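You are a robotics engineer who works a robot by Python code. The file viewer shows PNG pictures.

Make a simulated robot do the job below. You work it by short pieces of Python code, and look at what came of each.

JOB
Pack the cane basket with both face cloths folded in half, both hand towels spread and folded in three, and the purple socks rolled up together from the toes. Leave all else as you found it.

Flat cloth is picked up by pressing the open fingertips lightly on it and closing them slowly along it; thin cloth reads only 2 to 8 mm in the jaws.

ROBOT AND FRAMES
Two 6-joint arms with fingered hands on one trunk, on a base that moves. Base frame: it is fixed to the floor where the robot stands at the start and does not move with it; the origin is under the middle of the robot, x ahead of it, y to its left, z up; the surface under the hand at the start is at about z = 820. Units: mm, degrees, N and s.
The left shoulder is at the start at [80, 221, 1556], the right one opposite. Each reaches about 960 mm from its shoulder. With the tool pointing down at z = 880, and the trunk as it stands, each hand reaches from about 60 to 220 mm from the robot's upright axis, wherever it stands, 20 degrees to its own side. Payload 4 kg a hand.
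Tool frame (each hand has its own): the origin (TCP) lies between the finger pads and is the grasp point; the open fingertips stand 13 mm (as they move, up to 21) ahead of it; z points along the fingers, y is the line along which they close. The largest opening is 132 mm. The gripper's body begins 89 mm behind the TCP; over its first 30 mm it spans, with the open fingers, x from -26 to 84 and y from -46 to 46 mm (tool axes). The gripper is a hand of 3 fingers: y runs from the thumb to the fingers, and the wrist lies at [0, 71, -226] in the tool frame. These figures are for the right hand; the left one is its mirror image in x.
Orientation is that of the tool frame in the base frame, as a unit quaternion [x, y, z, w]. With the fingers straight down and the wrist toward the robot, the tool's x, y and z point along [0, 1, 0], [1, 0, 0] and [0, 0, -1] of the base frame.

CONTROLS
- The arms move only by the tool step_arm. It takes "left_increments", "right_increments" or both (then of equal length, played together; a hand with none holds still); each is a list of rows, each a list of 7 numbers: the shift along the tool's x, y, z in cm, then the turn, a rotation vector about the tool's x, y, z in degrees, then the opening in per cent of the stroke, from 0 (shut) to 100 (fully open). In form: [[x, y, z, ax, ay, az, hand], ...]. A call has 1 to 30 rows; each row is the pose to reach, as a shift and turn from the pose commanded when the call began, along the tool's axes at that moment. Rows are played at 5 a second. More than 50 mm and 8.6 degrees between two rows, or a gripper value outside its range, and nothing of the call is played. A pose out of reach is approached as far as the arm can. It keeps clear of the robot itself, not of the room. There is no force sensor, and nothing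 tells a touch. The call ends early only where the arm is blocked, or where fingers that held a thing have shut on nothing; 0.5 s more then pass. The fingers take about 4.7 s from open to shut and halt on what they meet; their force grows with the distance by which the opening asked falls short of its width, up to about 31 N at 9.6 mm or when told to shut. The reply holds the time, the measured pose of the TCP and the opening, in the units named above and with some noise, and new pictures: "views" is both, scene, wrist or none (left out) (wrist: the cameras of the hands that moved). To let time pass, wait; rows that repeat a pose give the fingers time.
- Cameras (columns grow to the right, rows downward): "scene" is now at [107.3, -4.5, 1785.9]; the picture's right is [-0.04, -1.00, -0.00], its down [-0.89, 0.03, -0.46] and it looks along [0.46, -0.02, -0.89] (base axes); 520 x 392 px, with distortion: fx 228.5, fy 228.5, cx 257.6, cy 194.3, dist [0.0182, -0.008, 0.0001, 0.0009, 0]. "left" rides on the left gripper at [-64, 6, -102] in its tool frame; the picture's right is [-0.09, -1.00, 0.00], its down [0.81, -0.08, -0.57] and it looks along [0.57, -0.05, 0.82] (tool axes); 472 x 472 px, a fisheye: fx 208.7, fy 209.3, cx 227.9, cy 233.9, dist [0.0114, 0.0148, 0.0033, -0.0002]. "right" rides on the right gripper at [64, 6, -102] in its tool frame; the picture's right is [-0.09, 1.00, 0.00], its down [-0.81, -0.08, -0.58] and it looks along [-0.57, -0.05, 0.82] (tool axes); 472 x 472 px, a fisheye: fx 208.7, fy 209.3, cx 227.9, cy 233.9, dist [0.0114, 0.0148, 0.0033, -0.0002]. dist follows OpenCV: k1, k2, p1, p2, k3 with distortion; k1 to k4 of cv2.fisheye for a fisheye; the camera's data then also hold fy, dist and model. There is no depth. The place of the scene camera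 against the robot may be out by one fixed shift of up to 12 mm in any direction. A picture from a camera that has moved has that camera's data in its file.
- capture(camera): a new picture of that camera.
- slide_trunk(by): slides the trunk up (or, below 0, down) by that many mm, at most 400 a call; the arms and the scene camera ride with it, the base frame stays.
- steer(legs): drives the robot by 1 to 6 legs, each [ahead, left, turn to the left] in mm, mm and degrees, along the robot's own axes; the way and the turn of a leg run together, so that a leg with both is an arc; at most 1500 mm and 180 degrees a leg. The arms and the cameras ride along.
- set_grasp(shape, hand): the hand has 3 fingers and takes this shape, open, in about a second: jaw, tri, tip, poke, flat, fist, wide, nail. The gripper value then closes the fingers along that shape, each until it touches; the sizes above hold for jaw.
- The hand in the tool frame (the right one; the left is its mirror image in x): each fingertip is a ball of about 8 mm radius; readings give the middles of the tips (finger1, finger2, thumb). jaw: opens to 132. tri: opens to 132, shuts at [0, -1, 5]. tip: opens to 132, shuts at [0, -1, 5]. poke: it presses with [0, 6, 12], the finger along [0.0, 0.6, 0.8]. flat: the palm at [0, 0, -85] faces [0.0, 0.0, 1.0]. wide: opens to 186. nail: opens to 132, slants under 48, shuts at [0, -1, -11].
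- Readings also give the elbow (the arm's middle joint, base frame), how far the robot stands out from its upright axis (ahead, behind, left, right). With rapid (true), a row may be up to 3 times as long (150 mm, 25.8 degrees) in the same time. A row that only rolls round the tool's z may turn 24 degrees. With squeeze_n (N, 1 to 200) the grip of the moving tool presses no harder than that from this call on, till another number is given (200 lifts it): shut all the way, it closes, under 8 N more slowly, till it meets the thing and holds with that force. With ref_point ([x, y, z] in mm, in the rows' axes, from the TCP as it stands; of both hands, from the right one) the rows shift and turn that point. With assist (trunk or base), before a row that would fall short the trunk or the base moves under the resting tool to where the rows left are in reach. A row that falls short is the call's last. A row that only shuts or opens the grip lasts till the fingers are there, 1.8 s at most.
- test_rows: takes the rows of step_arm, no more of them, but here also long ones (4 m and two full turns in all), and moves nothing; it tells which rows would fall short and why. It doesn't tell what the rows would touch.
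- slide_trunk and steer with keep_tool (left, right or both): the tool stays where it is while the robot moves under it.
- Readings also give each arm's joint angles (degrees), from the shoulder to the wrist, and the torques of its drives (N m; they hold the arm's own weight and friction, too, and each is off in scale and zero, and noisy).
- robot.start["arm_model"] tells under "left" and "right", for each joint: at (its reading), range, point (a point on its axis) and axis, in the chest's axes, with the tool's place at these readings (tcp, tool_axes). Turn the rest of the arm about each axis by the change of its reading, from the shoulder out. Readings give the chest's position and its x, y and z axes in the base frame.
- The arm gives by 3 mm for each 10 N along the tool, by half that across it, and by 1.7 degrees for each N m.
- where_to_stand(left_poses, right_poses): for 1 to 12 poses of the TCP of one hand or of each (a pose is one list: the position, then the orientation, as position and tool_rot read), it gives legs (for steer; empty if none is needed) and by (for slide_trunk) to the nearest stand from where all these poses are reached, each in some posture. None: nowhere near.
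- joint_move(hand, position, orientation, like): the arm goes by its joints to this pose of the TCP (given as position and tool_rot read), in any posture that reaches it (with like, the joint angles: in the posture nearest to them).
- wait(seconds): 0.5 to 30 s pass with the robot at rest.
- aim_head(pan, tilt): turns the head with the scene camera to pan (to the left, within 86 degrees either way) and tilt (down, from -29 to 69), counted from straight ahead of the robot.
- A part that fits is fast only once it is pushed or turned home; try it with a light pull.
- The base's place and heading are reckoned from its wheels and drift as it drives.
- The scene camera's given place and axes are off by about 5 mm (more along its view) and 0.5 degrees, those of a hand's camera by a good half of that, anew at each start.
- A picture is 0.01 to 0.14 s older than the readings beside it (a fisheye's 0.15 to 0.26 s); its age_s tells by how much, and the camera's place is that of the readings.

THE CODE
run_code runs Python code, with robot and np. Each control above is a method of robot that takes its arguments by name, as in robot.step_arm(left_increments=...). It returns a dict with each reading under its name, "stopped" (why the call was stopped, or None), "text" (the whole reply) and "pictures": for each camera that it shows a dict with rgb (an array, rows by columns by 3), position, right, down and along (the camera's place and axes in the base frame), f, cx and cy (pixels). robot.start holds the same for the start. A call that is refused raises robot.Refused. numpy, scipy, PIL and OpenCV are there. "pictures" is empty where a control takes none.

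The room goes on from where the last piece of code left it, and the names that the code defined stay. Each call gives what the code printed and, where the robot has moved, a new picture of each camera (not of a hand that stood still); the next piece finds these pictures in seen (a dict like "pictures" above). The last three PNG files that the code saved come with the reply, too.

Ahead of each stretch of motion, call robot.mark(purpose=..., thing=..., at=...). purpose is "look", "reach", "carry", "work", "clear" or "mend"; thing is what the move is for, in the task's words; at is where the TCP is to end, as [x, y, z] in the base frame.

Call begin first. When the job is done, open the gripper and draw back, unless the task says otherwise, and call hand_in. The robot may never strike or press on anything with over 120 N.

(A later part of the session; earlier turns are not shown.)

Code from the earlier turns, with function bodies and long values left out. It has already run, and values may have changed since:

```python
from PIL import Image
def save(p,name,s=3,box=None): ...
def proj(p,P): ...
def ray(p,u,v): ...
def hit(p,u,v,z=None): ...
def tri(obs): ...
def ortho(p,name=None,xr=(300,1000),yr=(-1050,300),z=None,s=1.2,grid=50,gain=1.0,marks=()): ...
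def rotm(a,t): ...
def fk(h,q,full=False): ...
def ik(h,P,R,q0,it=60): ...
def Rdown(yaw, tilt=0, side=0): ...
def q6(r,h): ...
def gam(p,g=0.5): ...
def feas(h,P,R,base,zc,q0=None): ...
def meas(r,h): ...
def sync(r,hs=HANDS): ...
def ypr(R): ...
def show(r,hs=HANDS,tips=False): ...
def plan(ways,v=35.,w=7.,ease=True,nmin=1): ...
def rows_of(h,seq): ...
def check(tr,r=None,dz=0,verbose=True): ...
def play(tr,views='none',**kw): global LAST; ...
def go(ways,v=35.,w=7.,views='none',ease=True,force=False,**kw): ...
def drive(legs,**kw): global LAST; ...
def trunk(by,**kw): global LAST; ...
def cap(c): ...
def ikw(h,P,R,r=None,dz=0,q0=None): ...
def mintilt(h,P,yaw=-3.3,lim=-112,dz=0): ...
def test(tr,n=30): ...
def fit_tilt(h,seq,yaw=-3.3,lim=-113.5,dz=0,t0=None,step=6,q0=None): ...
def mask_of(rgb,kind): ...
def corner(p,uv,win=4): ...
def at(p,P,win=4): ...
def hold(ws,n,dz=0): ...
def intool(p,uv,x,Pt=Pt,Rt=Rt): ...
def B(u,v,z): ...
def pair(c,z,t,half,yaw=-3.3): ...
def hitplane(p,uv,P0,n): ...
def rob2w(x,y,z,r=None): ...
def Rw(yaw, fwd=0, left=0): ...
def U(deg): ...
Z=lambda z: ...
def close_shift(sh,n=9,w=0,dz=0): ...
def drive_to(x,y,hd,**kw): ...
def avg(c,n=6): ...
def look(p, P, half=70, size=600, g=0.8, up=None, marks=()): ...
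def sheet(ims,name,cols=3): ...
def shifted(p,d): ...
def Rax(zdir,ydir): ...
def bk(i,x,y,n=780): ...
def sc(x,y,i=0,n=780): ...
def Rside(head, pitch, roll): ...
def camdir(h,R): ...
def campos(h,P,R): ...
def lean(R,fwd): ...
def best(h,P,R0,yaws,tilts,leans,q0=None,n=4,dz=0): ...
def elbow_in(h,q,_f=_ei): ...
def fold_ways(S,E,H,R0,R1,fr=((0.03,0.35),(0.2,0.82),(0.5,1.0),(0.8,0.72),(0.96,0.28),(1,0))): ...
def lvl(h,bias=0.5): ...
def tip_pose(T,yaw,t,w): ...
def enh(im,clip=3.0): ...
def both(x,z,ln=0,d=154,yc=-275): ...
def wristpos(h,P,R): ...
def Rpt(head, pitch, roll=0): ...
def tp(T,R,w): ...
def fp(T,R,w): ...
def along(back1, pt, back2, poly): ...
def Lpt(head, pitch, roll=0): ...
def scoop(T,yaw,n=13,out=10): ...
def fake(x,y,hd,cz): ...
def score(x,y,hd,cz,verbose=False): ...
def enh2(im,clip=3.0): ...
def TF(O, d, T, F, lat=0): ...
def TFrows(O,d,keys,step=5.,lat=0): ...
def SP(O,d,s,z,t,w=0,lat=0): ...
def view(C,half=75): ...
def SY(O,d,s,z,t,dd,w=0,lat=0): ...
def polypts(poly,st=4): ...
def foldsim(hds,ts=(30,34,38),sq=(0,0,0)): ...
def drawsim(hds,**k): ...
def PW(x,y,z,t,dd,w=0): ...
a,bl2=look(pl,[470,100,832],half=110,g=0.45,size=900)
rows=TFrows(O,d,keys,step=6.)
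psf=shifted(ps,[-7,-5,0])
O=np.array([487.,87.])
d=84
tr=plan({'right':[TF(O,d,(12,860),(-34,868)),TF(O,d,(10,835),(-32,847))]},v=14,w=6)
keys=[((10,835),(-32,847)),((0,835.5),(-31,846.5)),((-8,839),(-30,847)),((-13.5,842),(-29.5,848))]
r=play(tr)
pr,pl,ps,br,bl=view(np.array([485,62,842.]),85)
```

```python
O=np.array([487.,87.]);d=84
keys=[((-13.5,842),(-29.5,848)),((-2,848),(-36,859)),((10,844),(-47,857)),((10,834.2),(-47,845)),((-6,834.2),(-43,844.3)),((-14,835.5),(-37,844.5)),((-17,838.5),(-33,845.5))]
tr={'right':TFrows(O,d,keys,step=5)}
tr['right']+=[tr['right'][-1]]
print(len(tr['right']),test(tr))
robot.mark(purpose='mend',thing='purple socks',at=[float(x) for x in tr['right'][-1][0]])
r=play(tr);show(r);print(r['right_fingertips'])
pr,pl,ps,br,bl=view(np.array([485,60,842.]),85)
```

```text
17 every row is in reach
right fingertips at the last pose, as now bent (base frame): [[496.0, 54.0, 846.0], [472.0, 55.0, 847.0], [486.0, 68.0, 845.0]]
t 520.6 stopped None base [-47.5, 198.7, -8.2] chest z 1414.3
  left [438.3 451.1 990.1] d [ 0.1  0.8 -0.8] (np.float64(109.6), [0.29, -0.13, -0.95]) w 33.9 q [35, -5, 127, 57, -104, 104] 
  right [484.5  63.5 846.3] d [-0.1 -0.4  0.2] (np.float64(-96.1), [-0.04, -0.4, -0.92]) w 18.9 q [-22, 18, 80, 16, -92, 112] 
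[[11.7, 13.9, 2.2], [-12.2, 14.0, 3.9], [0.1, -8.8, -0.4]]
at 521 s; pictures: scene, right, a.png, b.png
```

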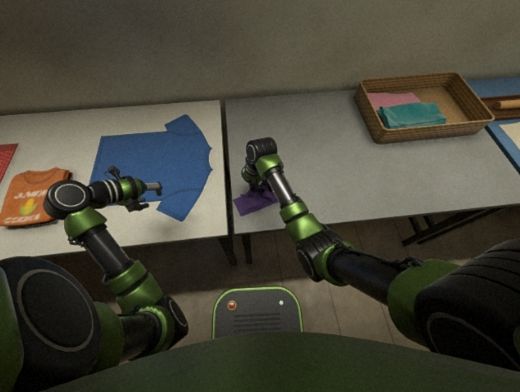

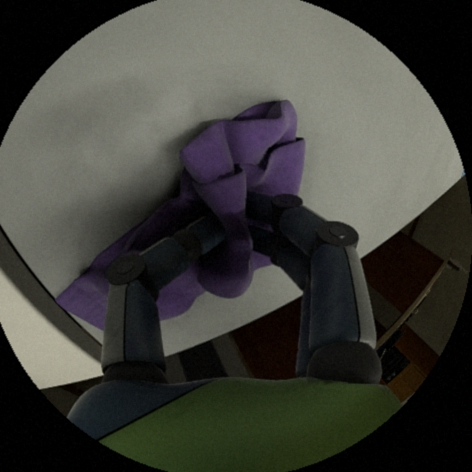

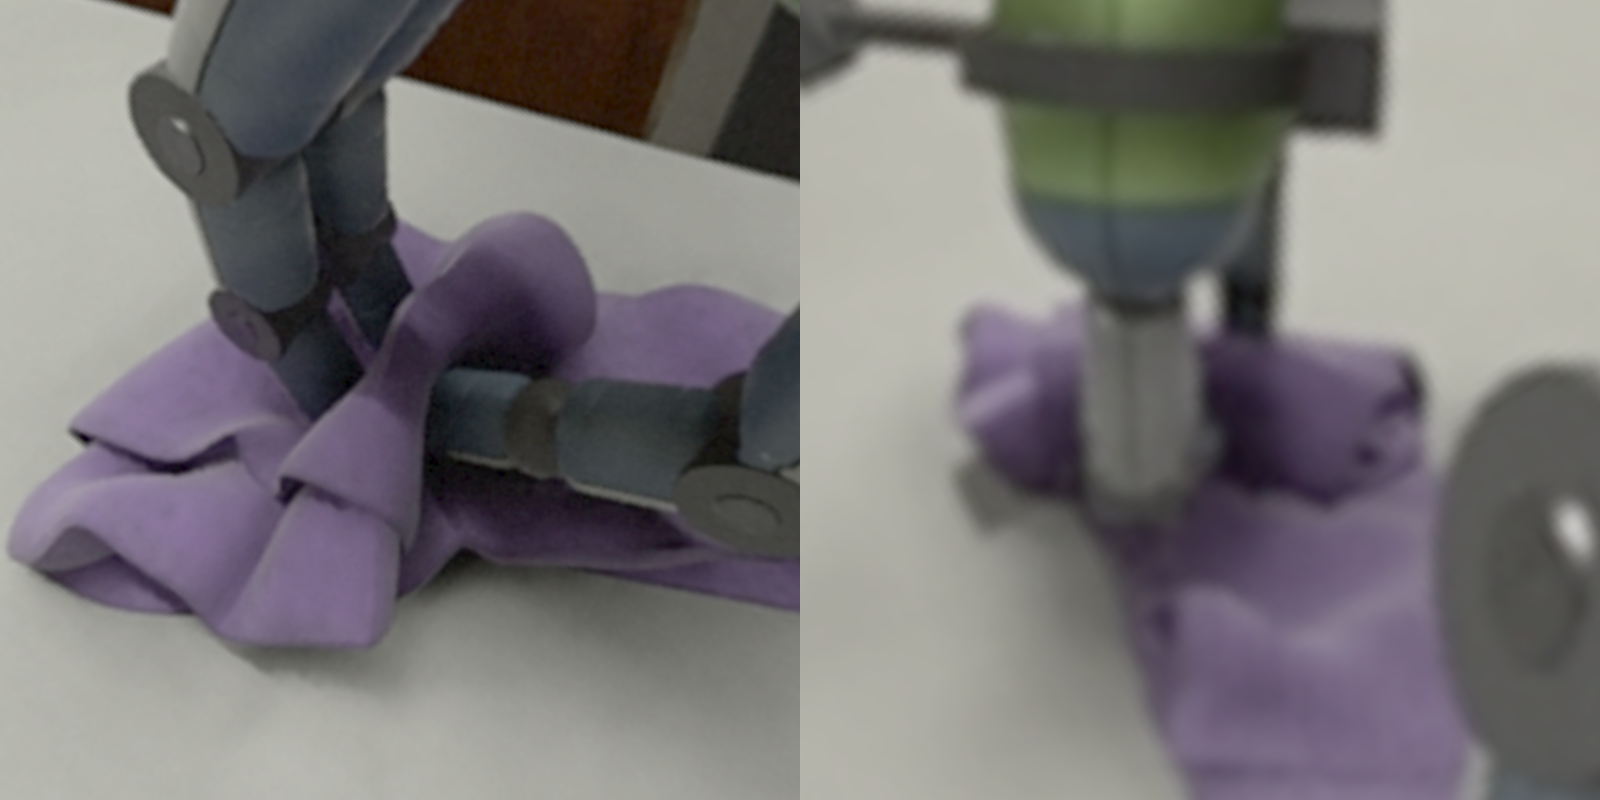

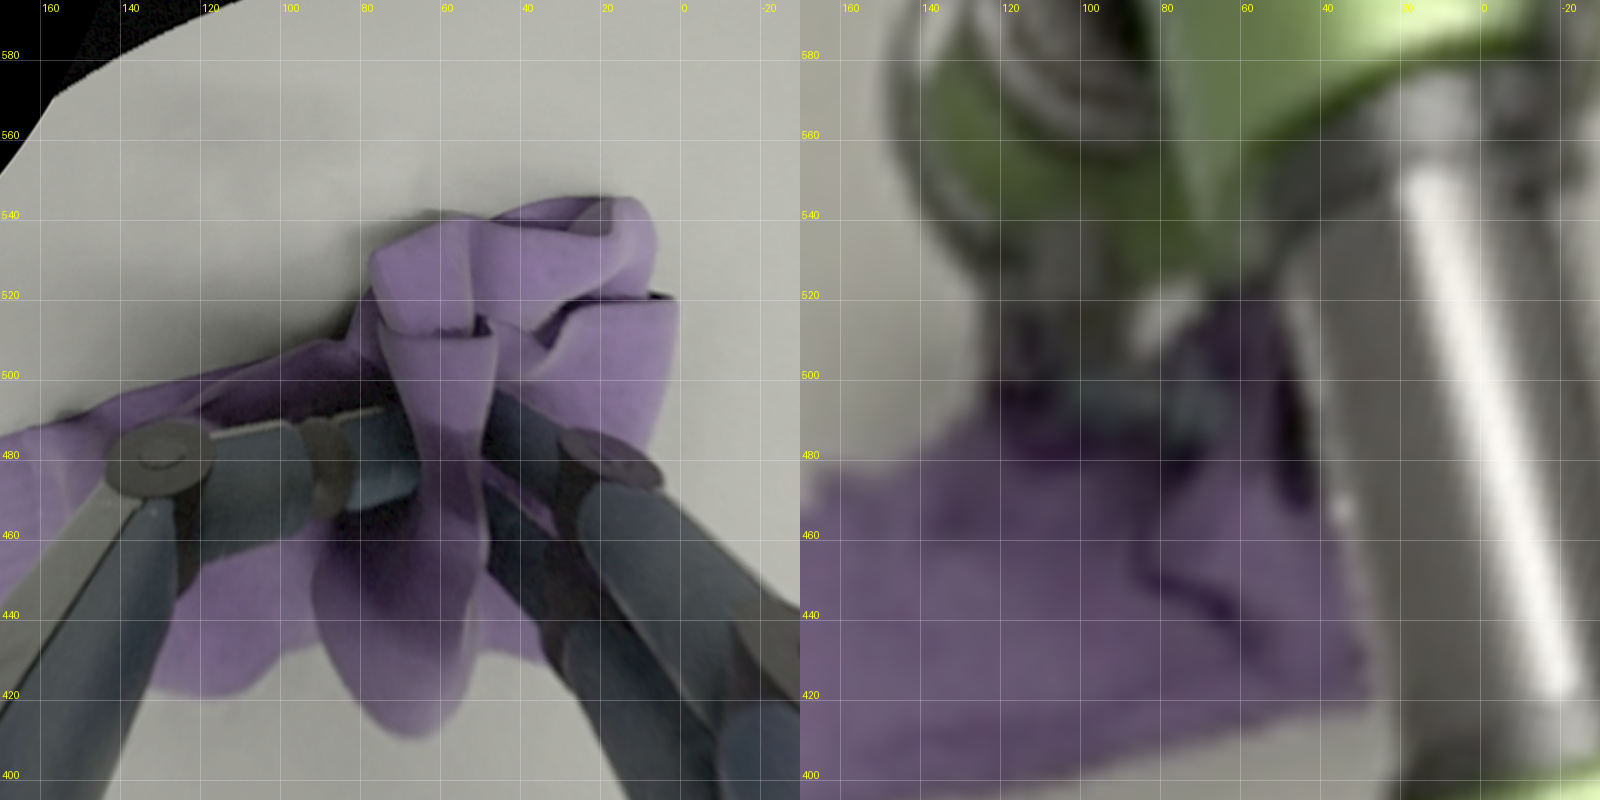

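```python
ways=[PW(484,61,862,-28,88),PW(480,40,867,-37,95),PW(477,20,860,-44,99),PW(476,25,854,-46,100)]
tr=plan({'right':ways},v=8,w=5)
print(len(tr['right']),test(tr))
robot.mark(purpose='work',thing='purple socks',at=[476,25,854])
r=play(tr);show(r);print(r['right_fingertips'])
pr,pl,ps,br,bl=view(np.array([478,35,840.]),95)
Image.fromarray(gam(pr,0.5)[80:380,0:330]).resize((1320,1200),Image.BICUBIC).save('c.png')
```

```text
10 every row is in reach
right fingertips at the last pose, as now bent (base frame): [[490.0, 15.0, 862.0], [467.0, 10.0, 861.0], [475.0, 31.0, 847.0]]
t 523.4 stopped None base [-47.5, 198.7, -8.2] chest z 1414.3
  left [438.2 451.2 990.2] d [ 0.   0.9 -0.7] (np.float64(109.6), [0.29, -0.13, -0.95]) w 33.9 q [35, -5, 127, 57, -104, 104] 
  right [476.3  24.1 854. ] d [ 0.3 -0.9  0. ] (np.float64(-79.9), [0.13, -0.71, -0.69]) w 17.6 q [-29, 16, 80, -6, -97, 100] 
[[12.1, 14.2, 4.3], [-12.2, 14.0, 3.9], [0.0, -7.9, -0.8]]
at 523 s; pictures: scene, right, a.png, b.png, c.png
```

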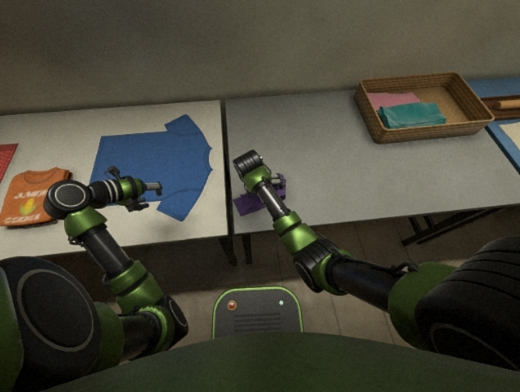

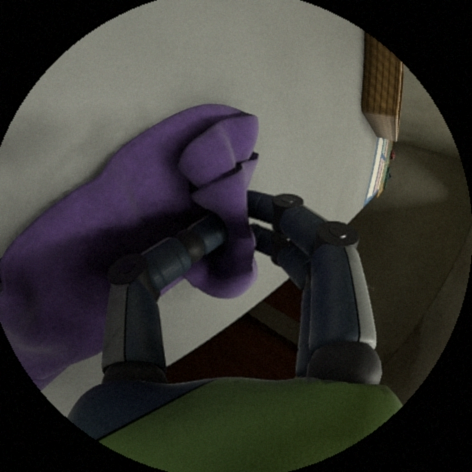

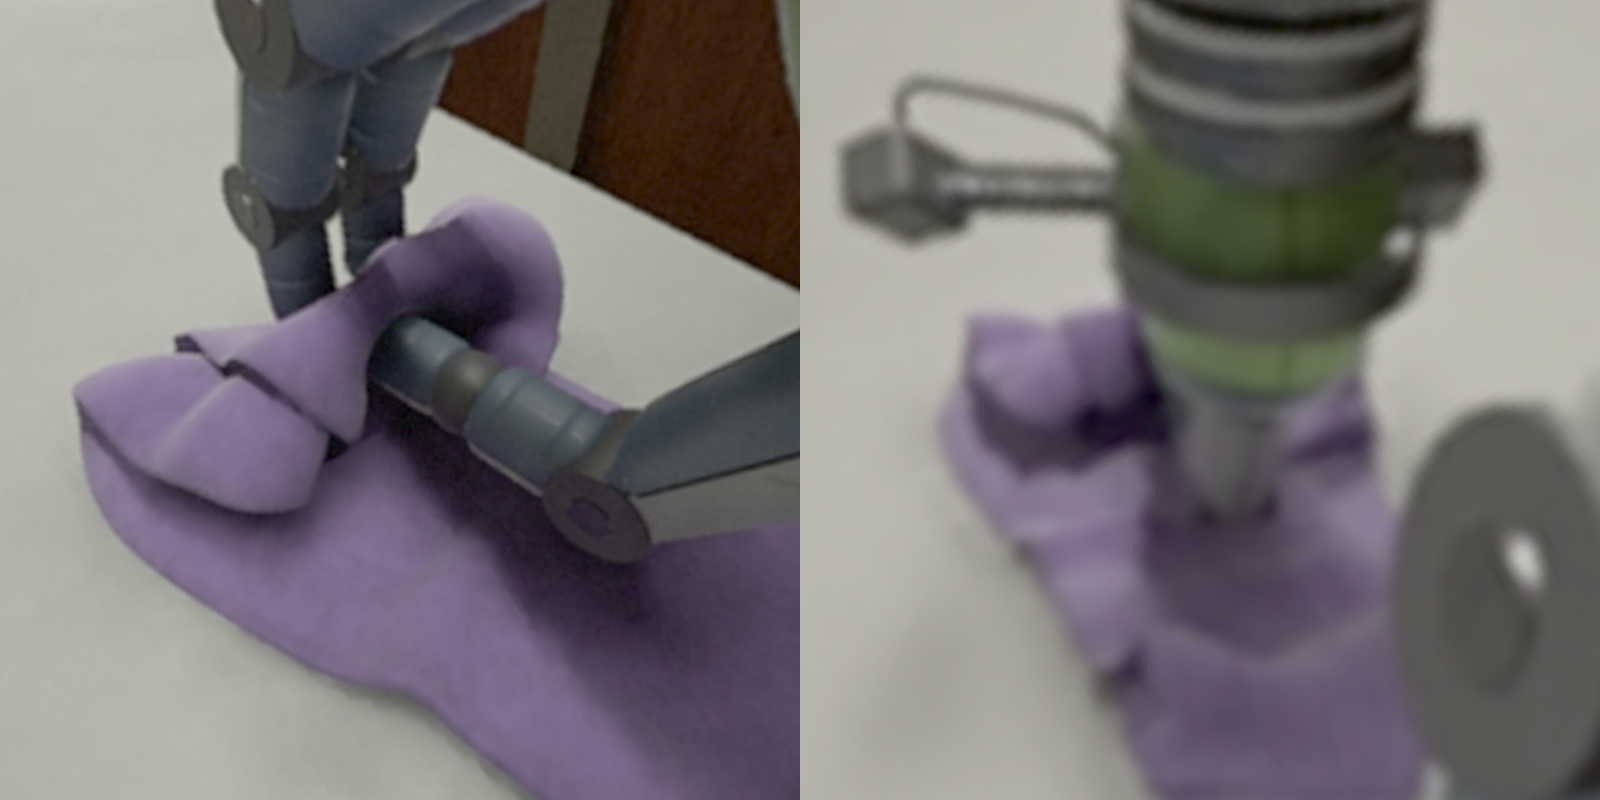

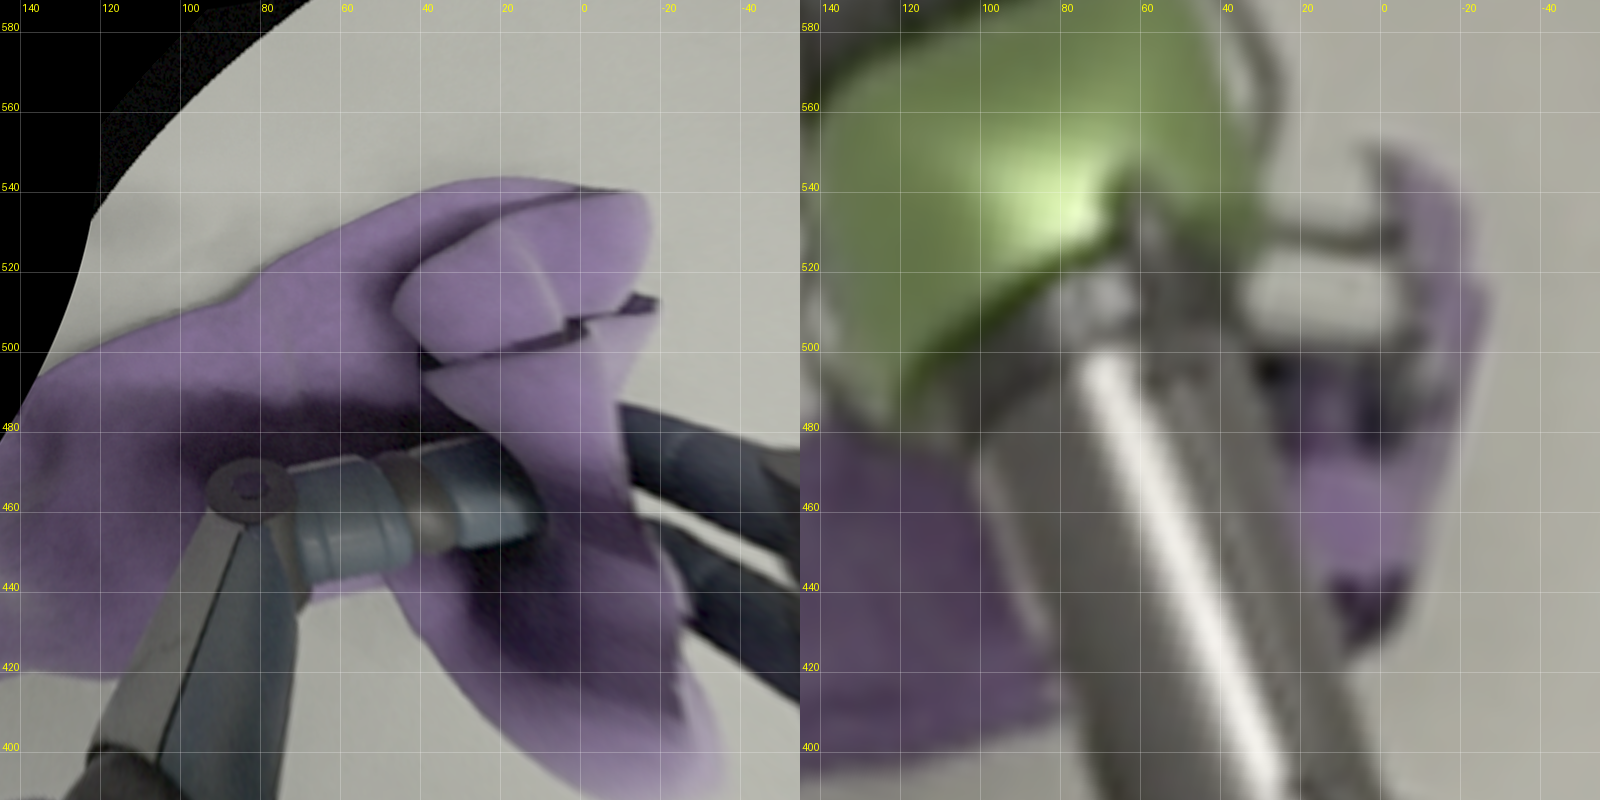

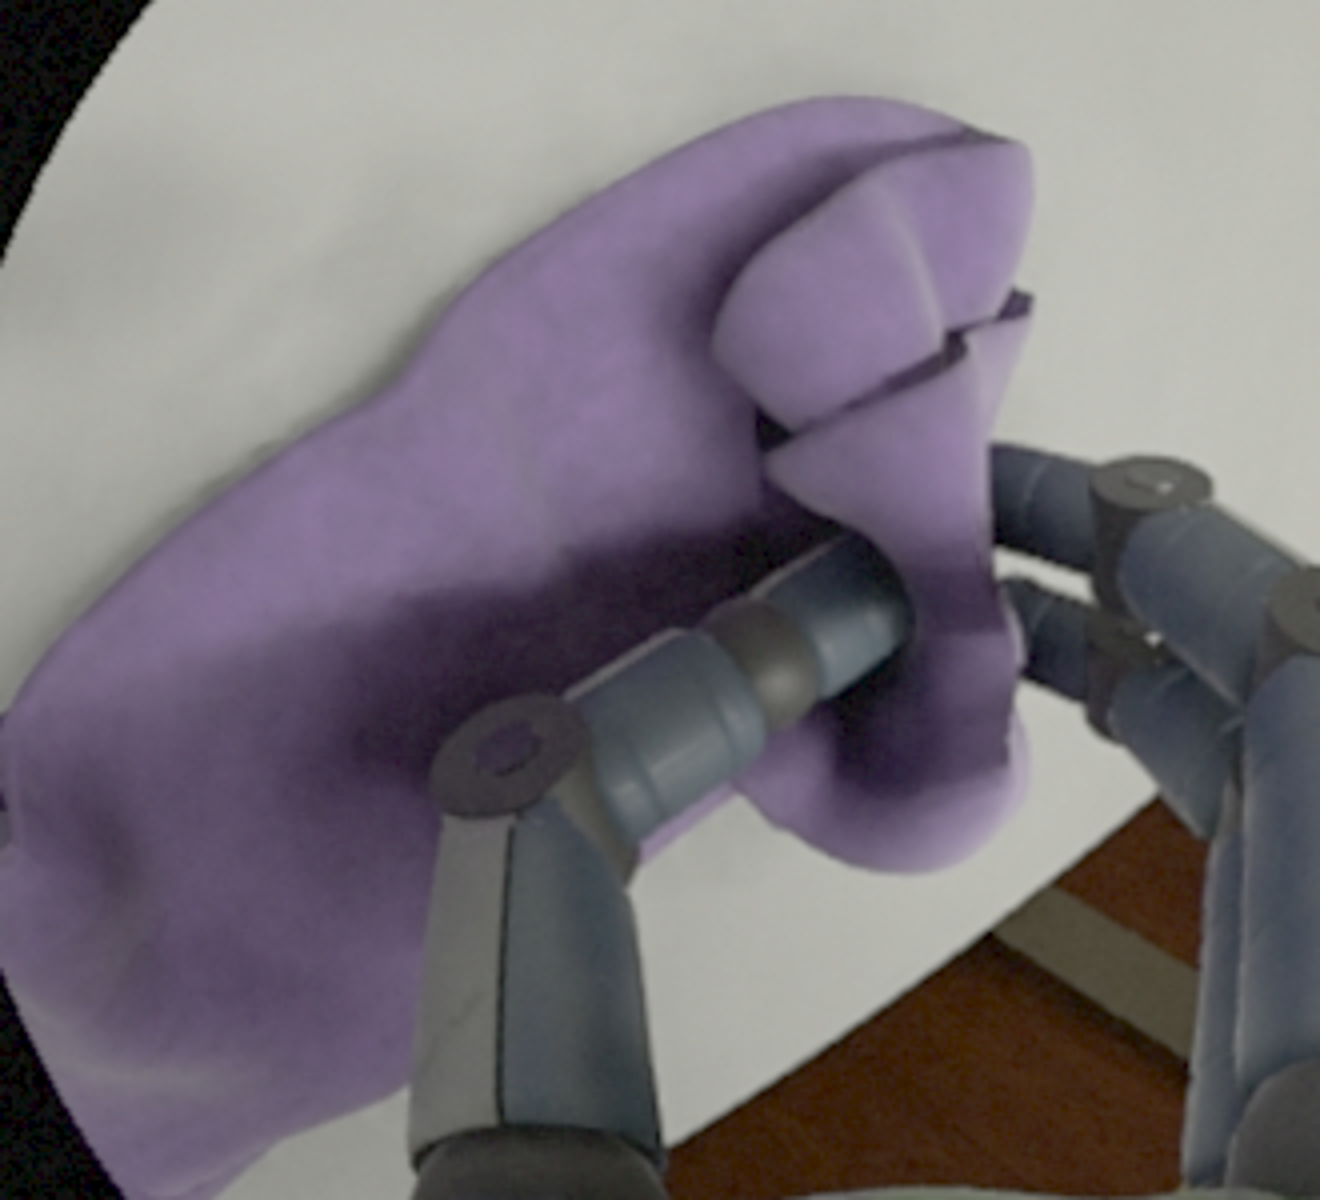

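```python
O=np.array([476.,25.]);d=100
keys=[((2.8,844.6),(-9.3,857.2)),((22,844.5),(-10,863)),((46,846),(5,860)),((56,851),(15,857)),((58,866),(12,871)),((50,887),(-20,886))]
rows=TFrows(O,d,keys,step=5.5)
tr={'right':rows};print(len(rows),test(tr))
robot.mark(purpose='work',thing='purple socks',at=[float(x) for x in rows[-1][0]])
r=play(tr);show(r)
pr,pl,ps,br,bl=view(np.array([478,40,838.]),95)
psf=shifted(ps,[-7,-5,0])
ortho(dict(psf,rgb=gam(psf,0.55)),'c.png',xr=(360,580),yr=(-60,240),z=826,s=4,grid=20)
```

```text
22 every row is in reach
right fingertips at the last pose, as now bent (base frame): [[488.0, 27.0, 887.0], [465.0, 23.0, 887.0], [473.0, 47.0, 892.0]]
t 528.3 stopped None base [-47.5, 198.7, -8.2] chest z 1414.3
  left [438.2 450.7 990.2] d [ 0.   0.4 -0.7] (np.float64(109.6), [0.29, -0.13, -0.95]) w 33.9 q [35, -5, 127, 57, -104, 104] 
  right [473.9  38.8 890.6] d [ 0.5 -0.9 -0.4] (np.float64(-80.0), [-0.01, 0.01, -1.0]) w 50.8 q [-8, 16, 88, 42, -108, 93]
at 528 s; pictures: scene, right, a.png, b.png, c.png
```

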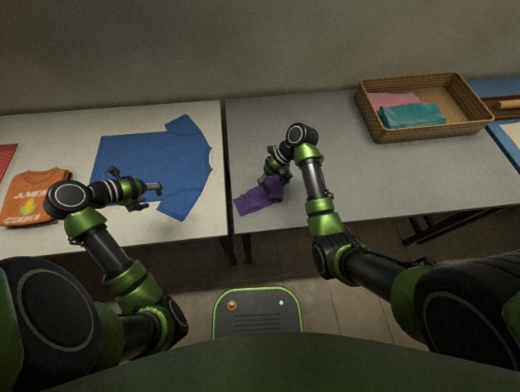

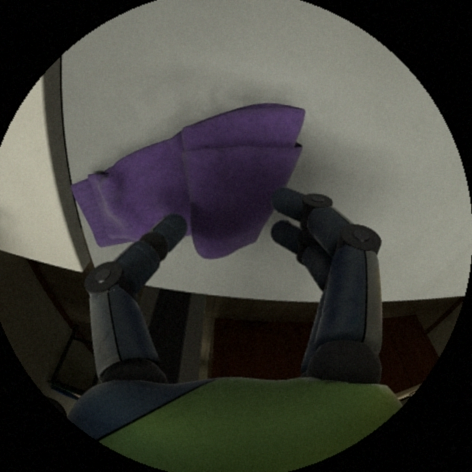

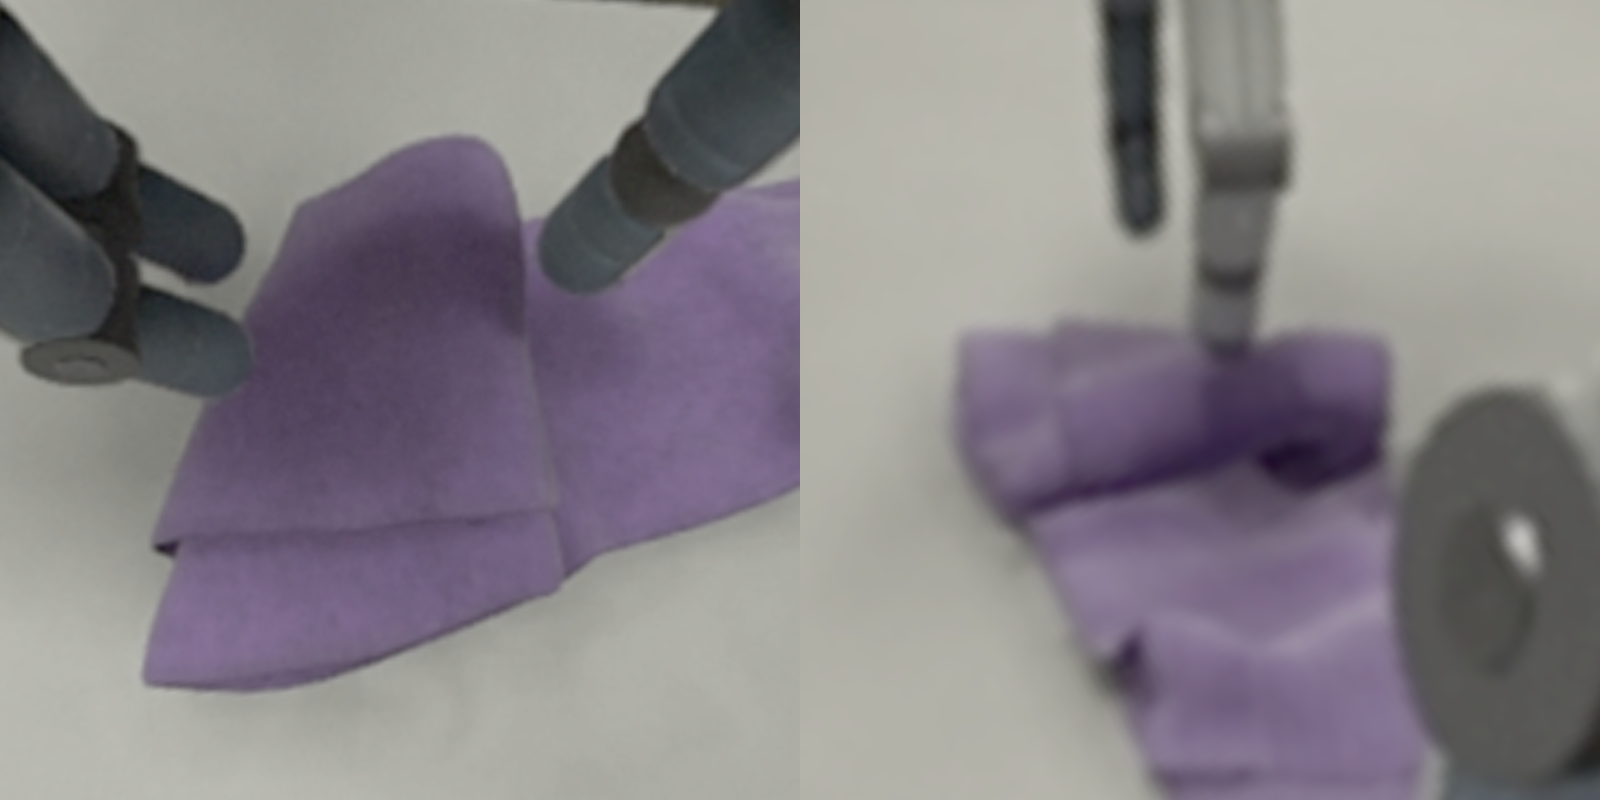

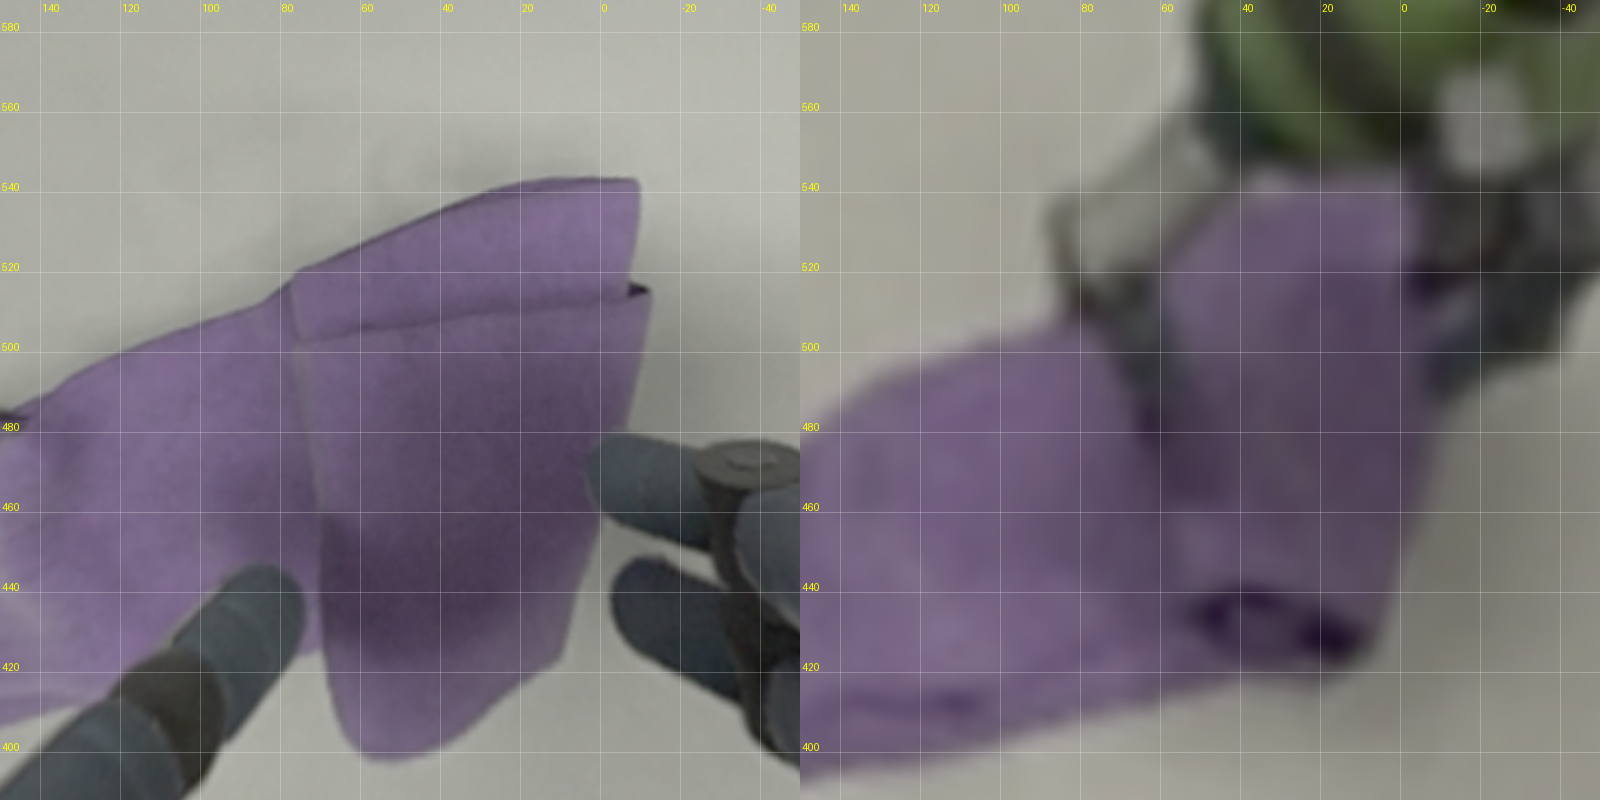

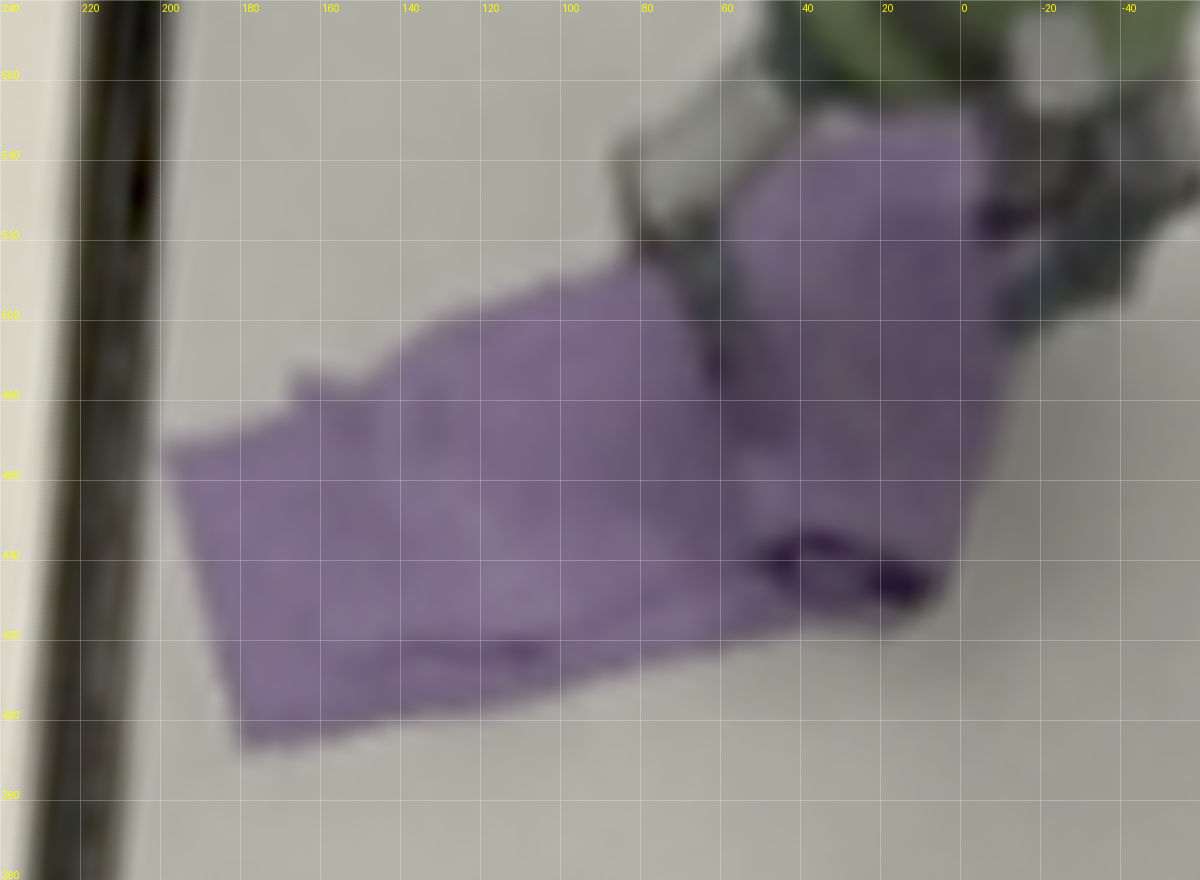

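```python
O=np.array([484.,-5.]);d=93
tr=plan({'right':[TF(O,d,(58,884),(-12,878)),TF(O,d,(52,868),(-21,849)),TF(O,d,(50,853),(-20,829.8))]},v=16,w=6)
keys=[((50,853),(-20,829.8)),((50,851),(0,829.8)),((49,850),(12,835)),((48,850),(23,843)),((47,851),(30,849))]
tr['right']+=TFrows(O,d,keys,step=4.5)
tr['right']+=[tr['right'][-1]]
print(len(tr['right']),test(tr))
robot.mark(purpose='reach',thing='purple socks',at=[float(x) for x in tr['right'][-1][0]])
r=play(tr);show(r);print(r['right_fingertips'])
pr,pl,ps,br,bl=view(np.array([480,42,845.]),90)
```

```text
22 every row is in reach
right fingertips at the last pose, as now bent (base frame): [[496.0, 0.0, 844.0], [472.0, -1.0, 844.0], [481.0, 68.0, 854.0]]
t 533.0 stopped None base [-47.5, 198.7, -8.2] chest z 1414.3
  left [438.1 450.8 990.3] d [-0.1  0.5 -0.6] (np.float64(109.6), [0.29, -0.13, -0.95]) w 33.9 q [35, -5, 127, 57, -104, 104] 
  right [482.1  32.  854. ] d [ 0.1 -0.9 -0.5] (np.float64(-87.0), [-0.01, 0.12, -0.99]) w 15.0 q [-5, 16, 82, 47, -100, 91] 
[[12.4, 11.8, 2.7], [-12.9, 10.9, 3.7], [0.1, -9.0, 0.1]]
at 534 s; pictures: scene, right, a.png, b.png
```

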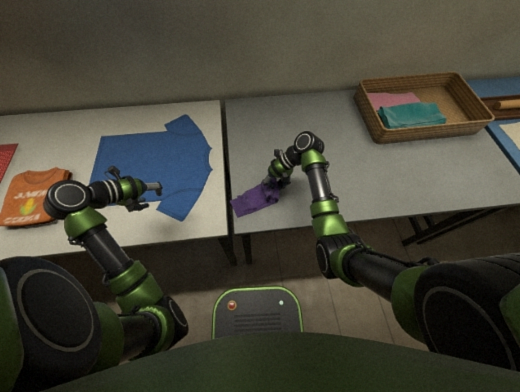

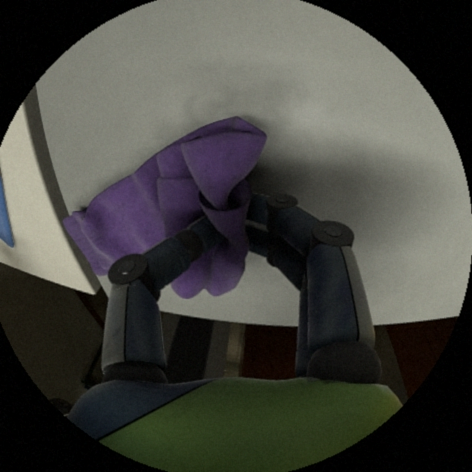

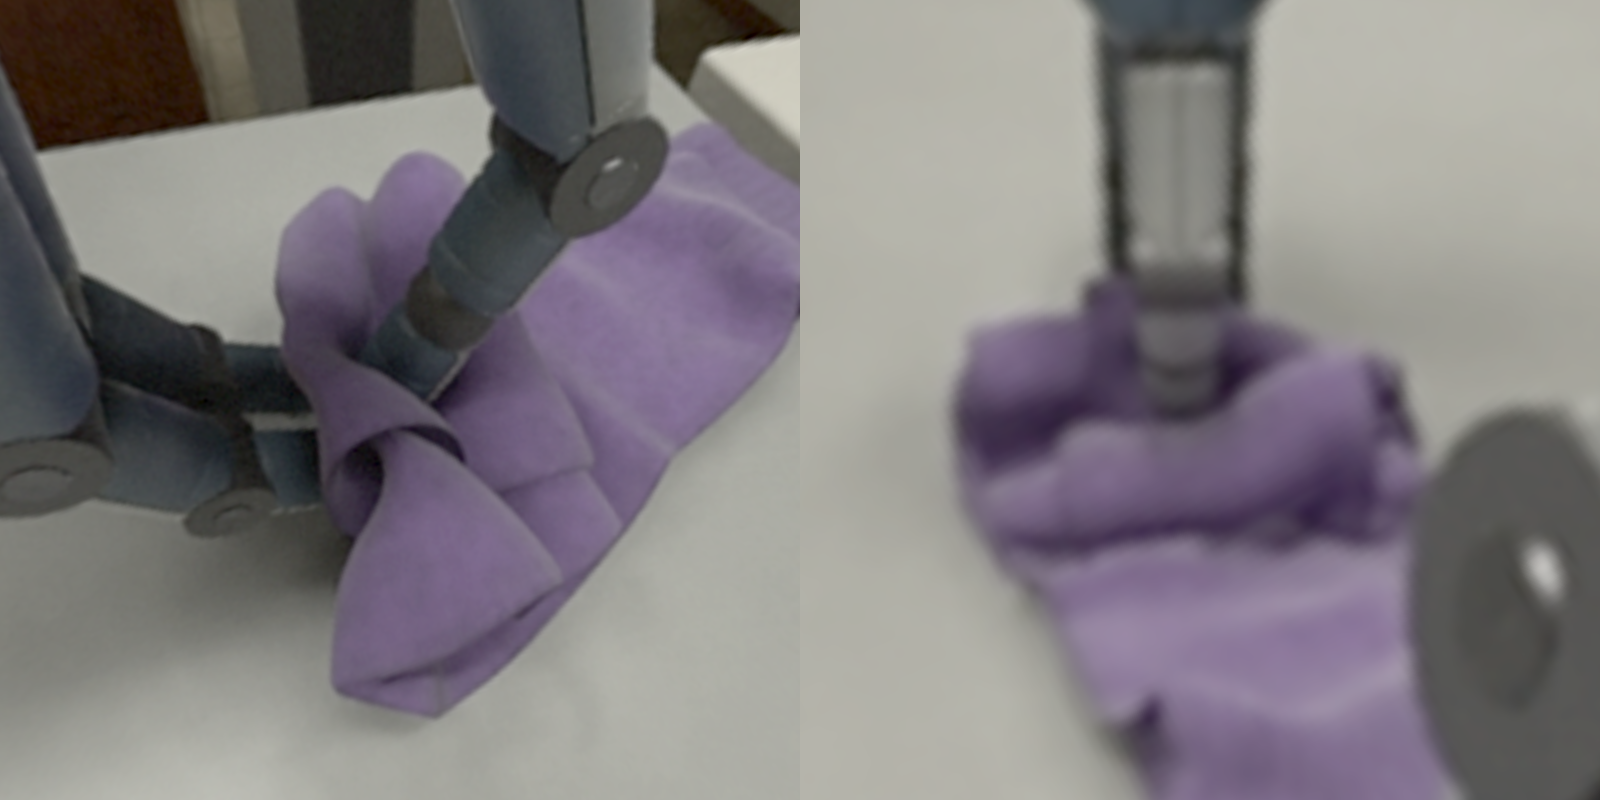

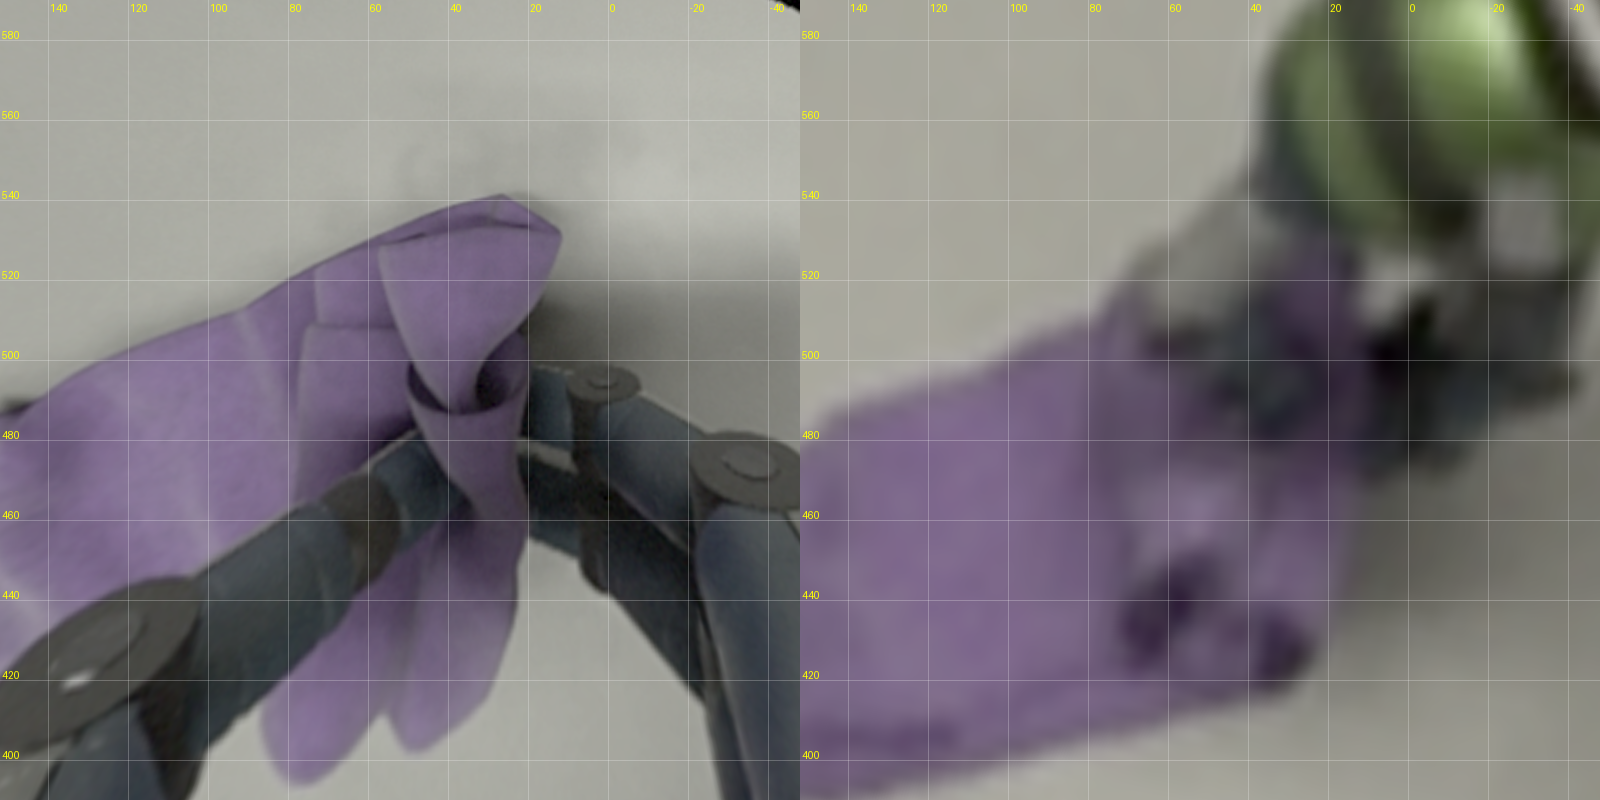

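```python
O=np.array([484.,-5.]);d=93
keys=[((47,851),(30,849)),((58,864),(19,842)),((82,862),(14,835)),((96,848),(13,832)),((97,835),(13,831)),((80,834.5),(17,831)),((66,835),(23,834)),((58,837),(31,840)),((54,839.5),(38,847))]
tr={'right':TFrows(O,d,keys,step=6)}
tr['right']+=[tr['right'][-1]]
print(len(tr['right']),test(tr))
robot.mark(purpose='mend',thing='purple socks',at=[float(x) for x in tr['right'][-1][0]])
r=play(tr);show(r);print(r['right_fingertips'])
pr,pl,ps,br,bl=view(np.array([480,45,845.]),90)
```

```text
31 every row is in reach
right fingertips at the last pose, as now bent (base frame): [[495.0, 32.0, 849.0], [471.0, 30.0, 849.0], [482.0, 50.0, 843.0]]
t 541.2 stopped None base [-47.5, 198.7, -8.2] chest z 1414.3
  left [438.3 451.1 990.1] d [ 0.1  0.8 -0.8] (np.float64(109.6), [0.29, -0.13, -0.95]) w 33.9 q [35, -5, 127, 57, -104, 104] 
  right [482.2  42.1 847.7] d [ 0.7 -0.7  0.4] (np.float64(-87.0), [0.02, -0.42, -0.91]) w 20.8 q [-21, 17, 82, 15, -96, 102] 
[[12.6, 14.8, 4.7], [-11.7, 16.2, 4.1], [0.8, -12.2, 0.0]]
at 543 s; pictures: scene, right, a.png, b.png
```

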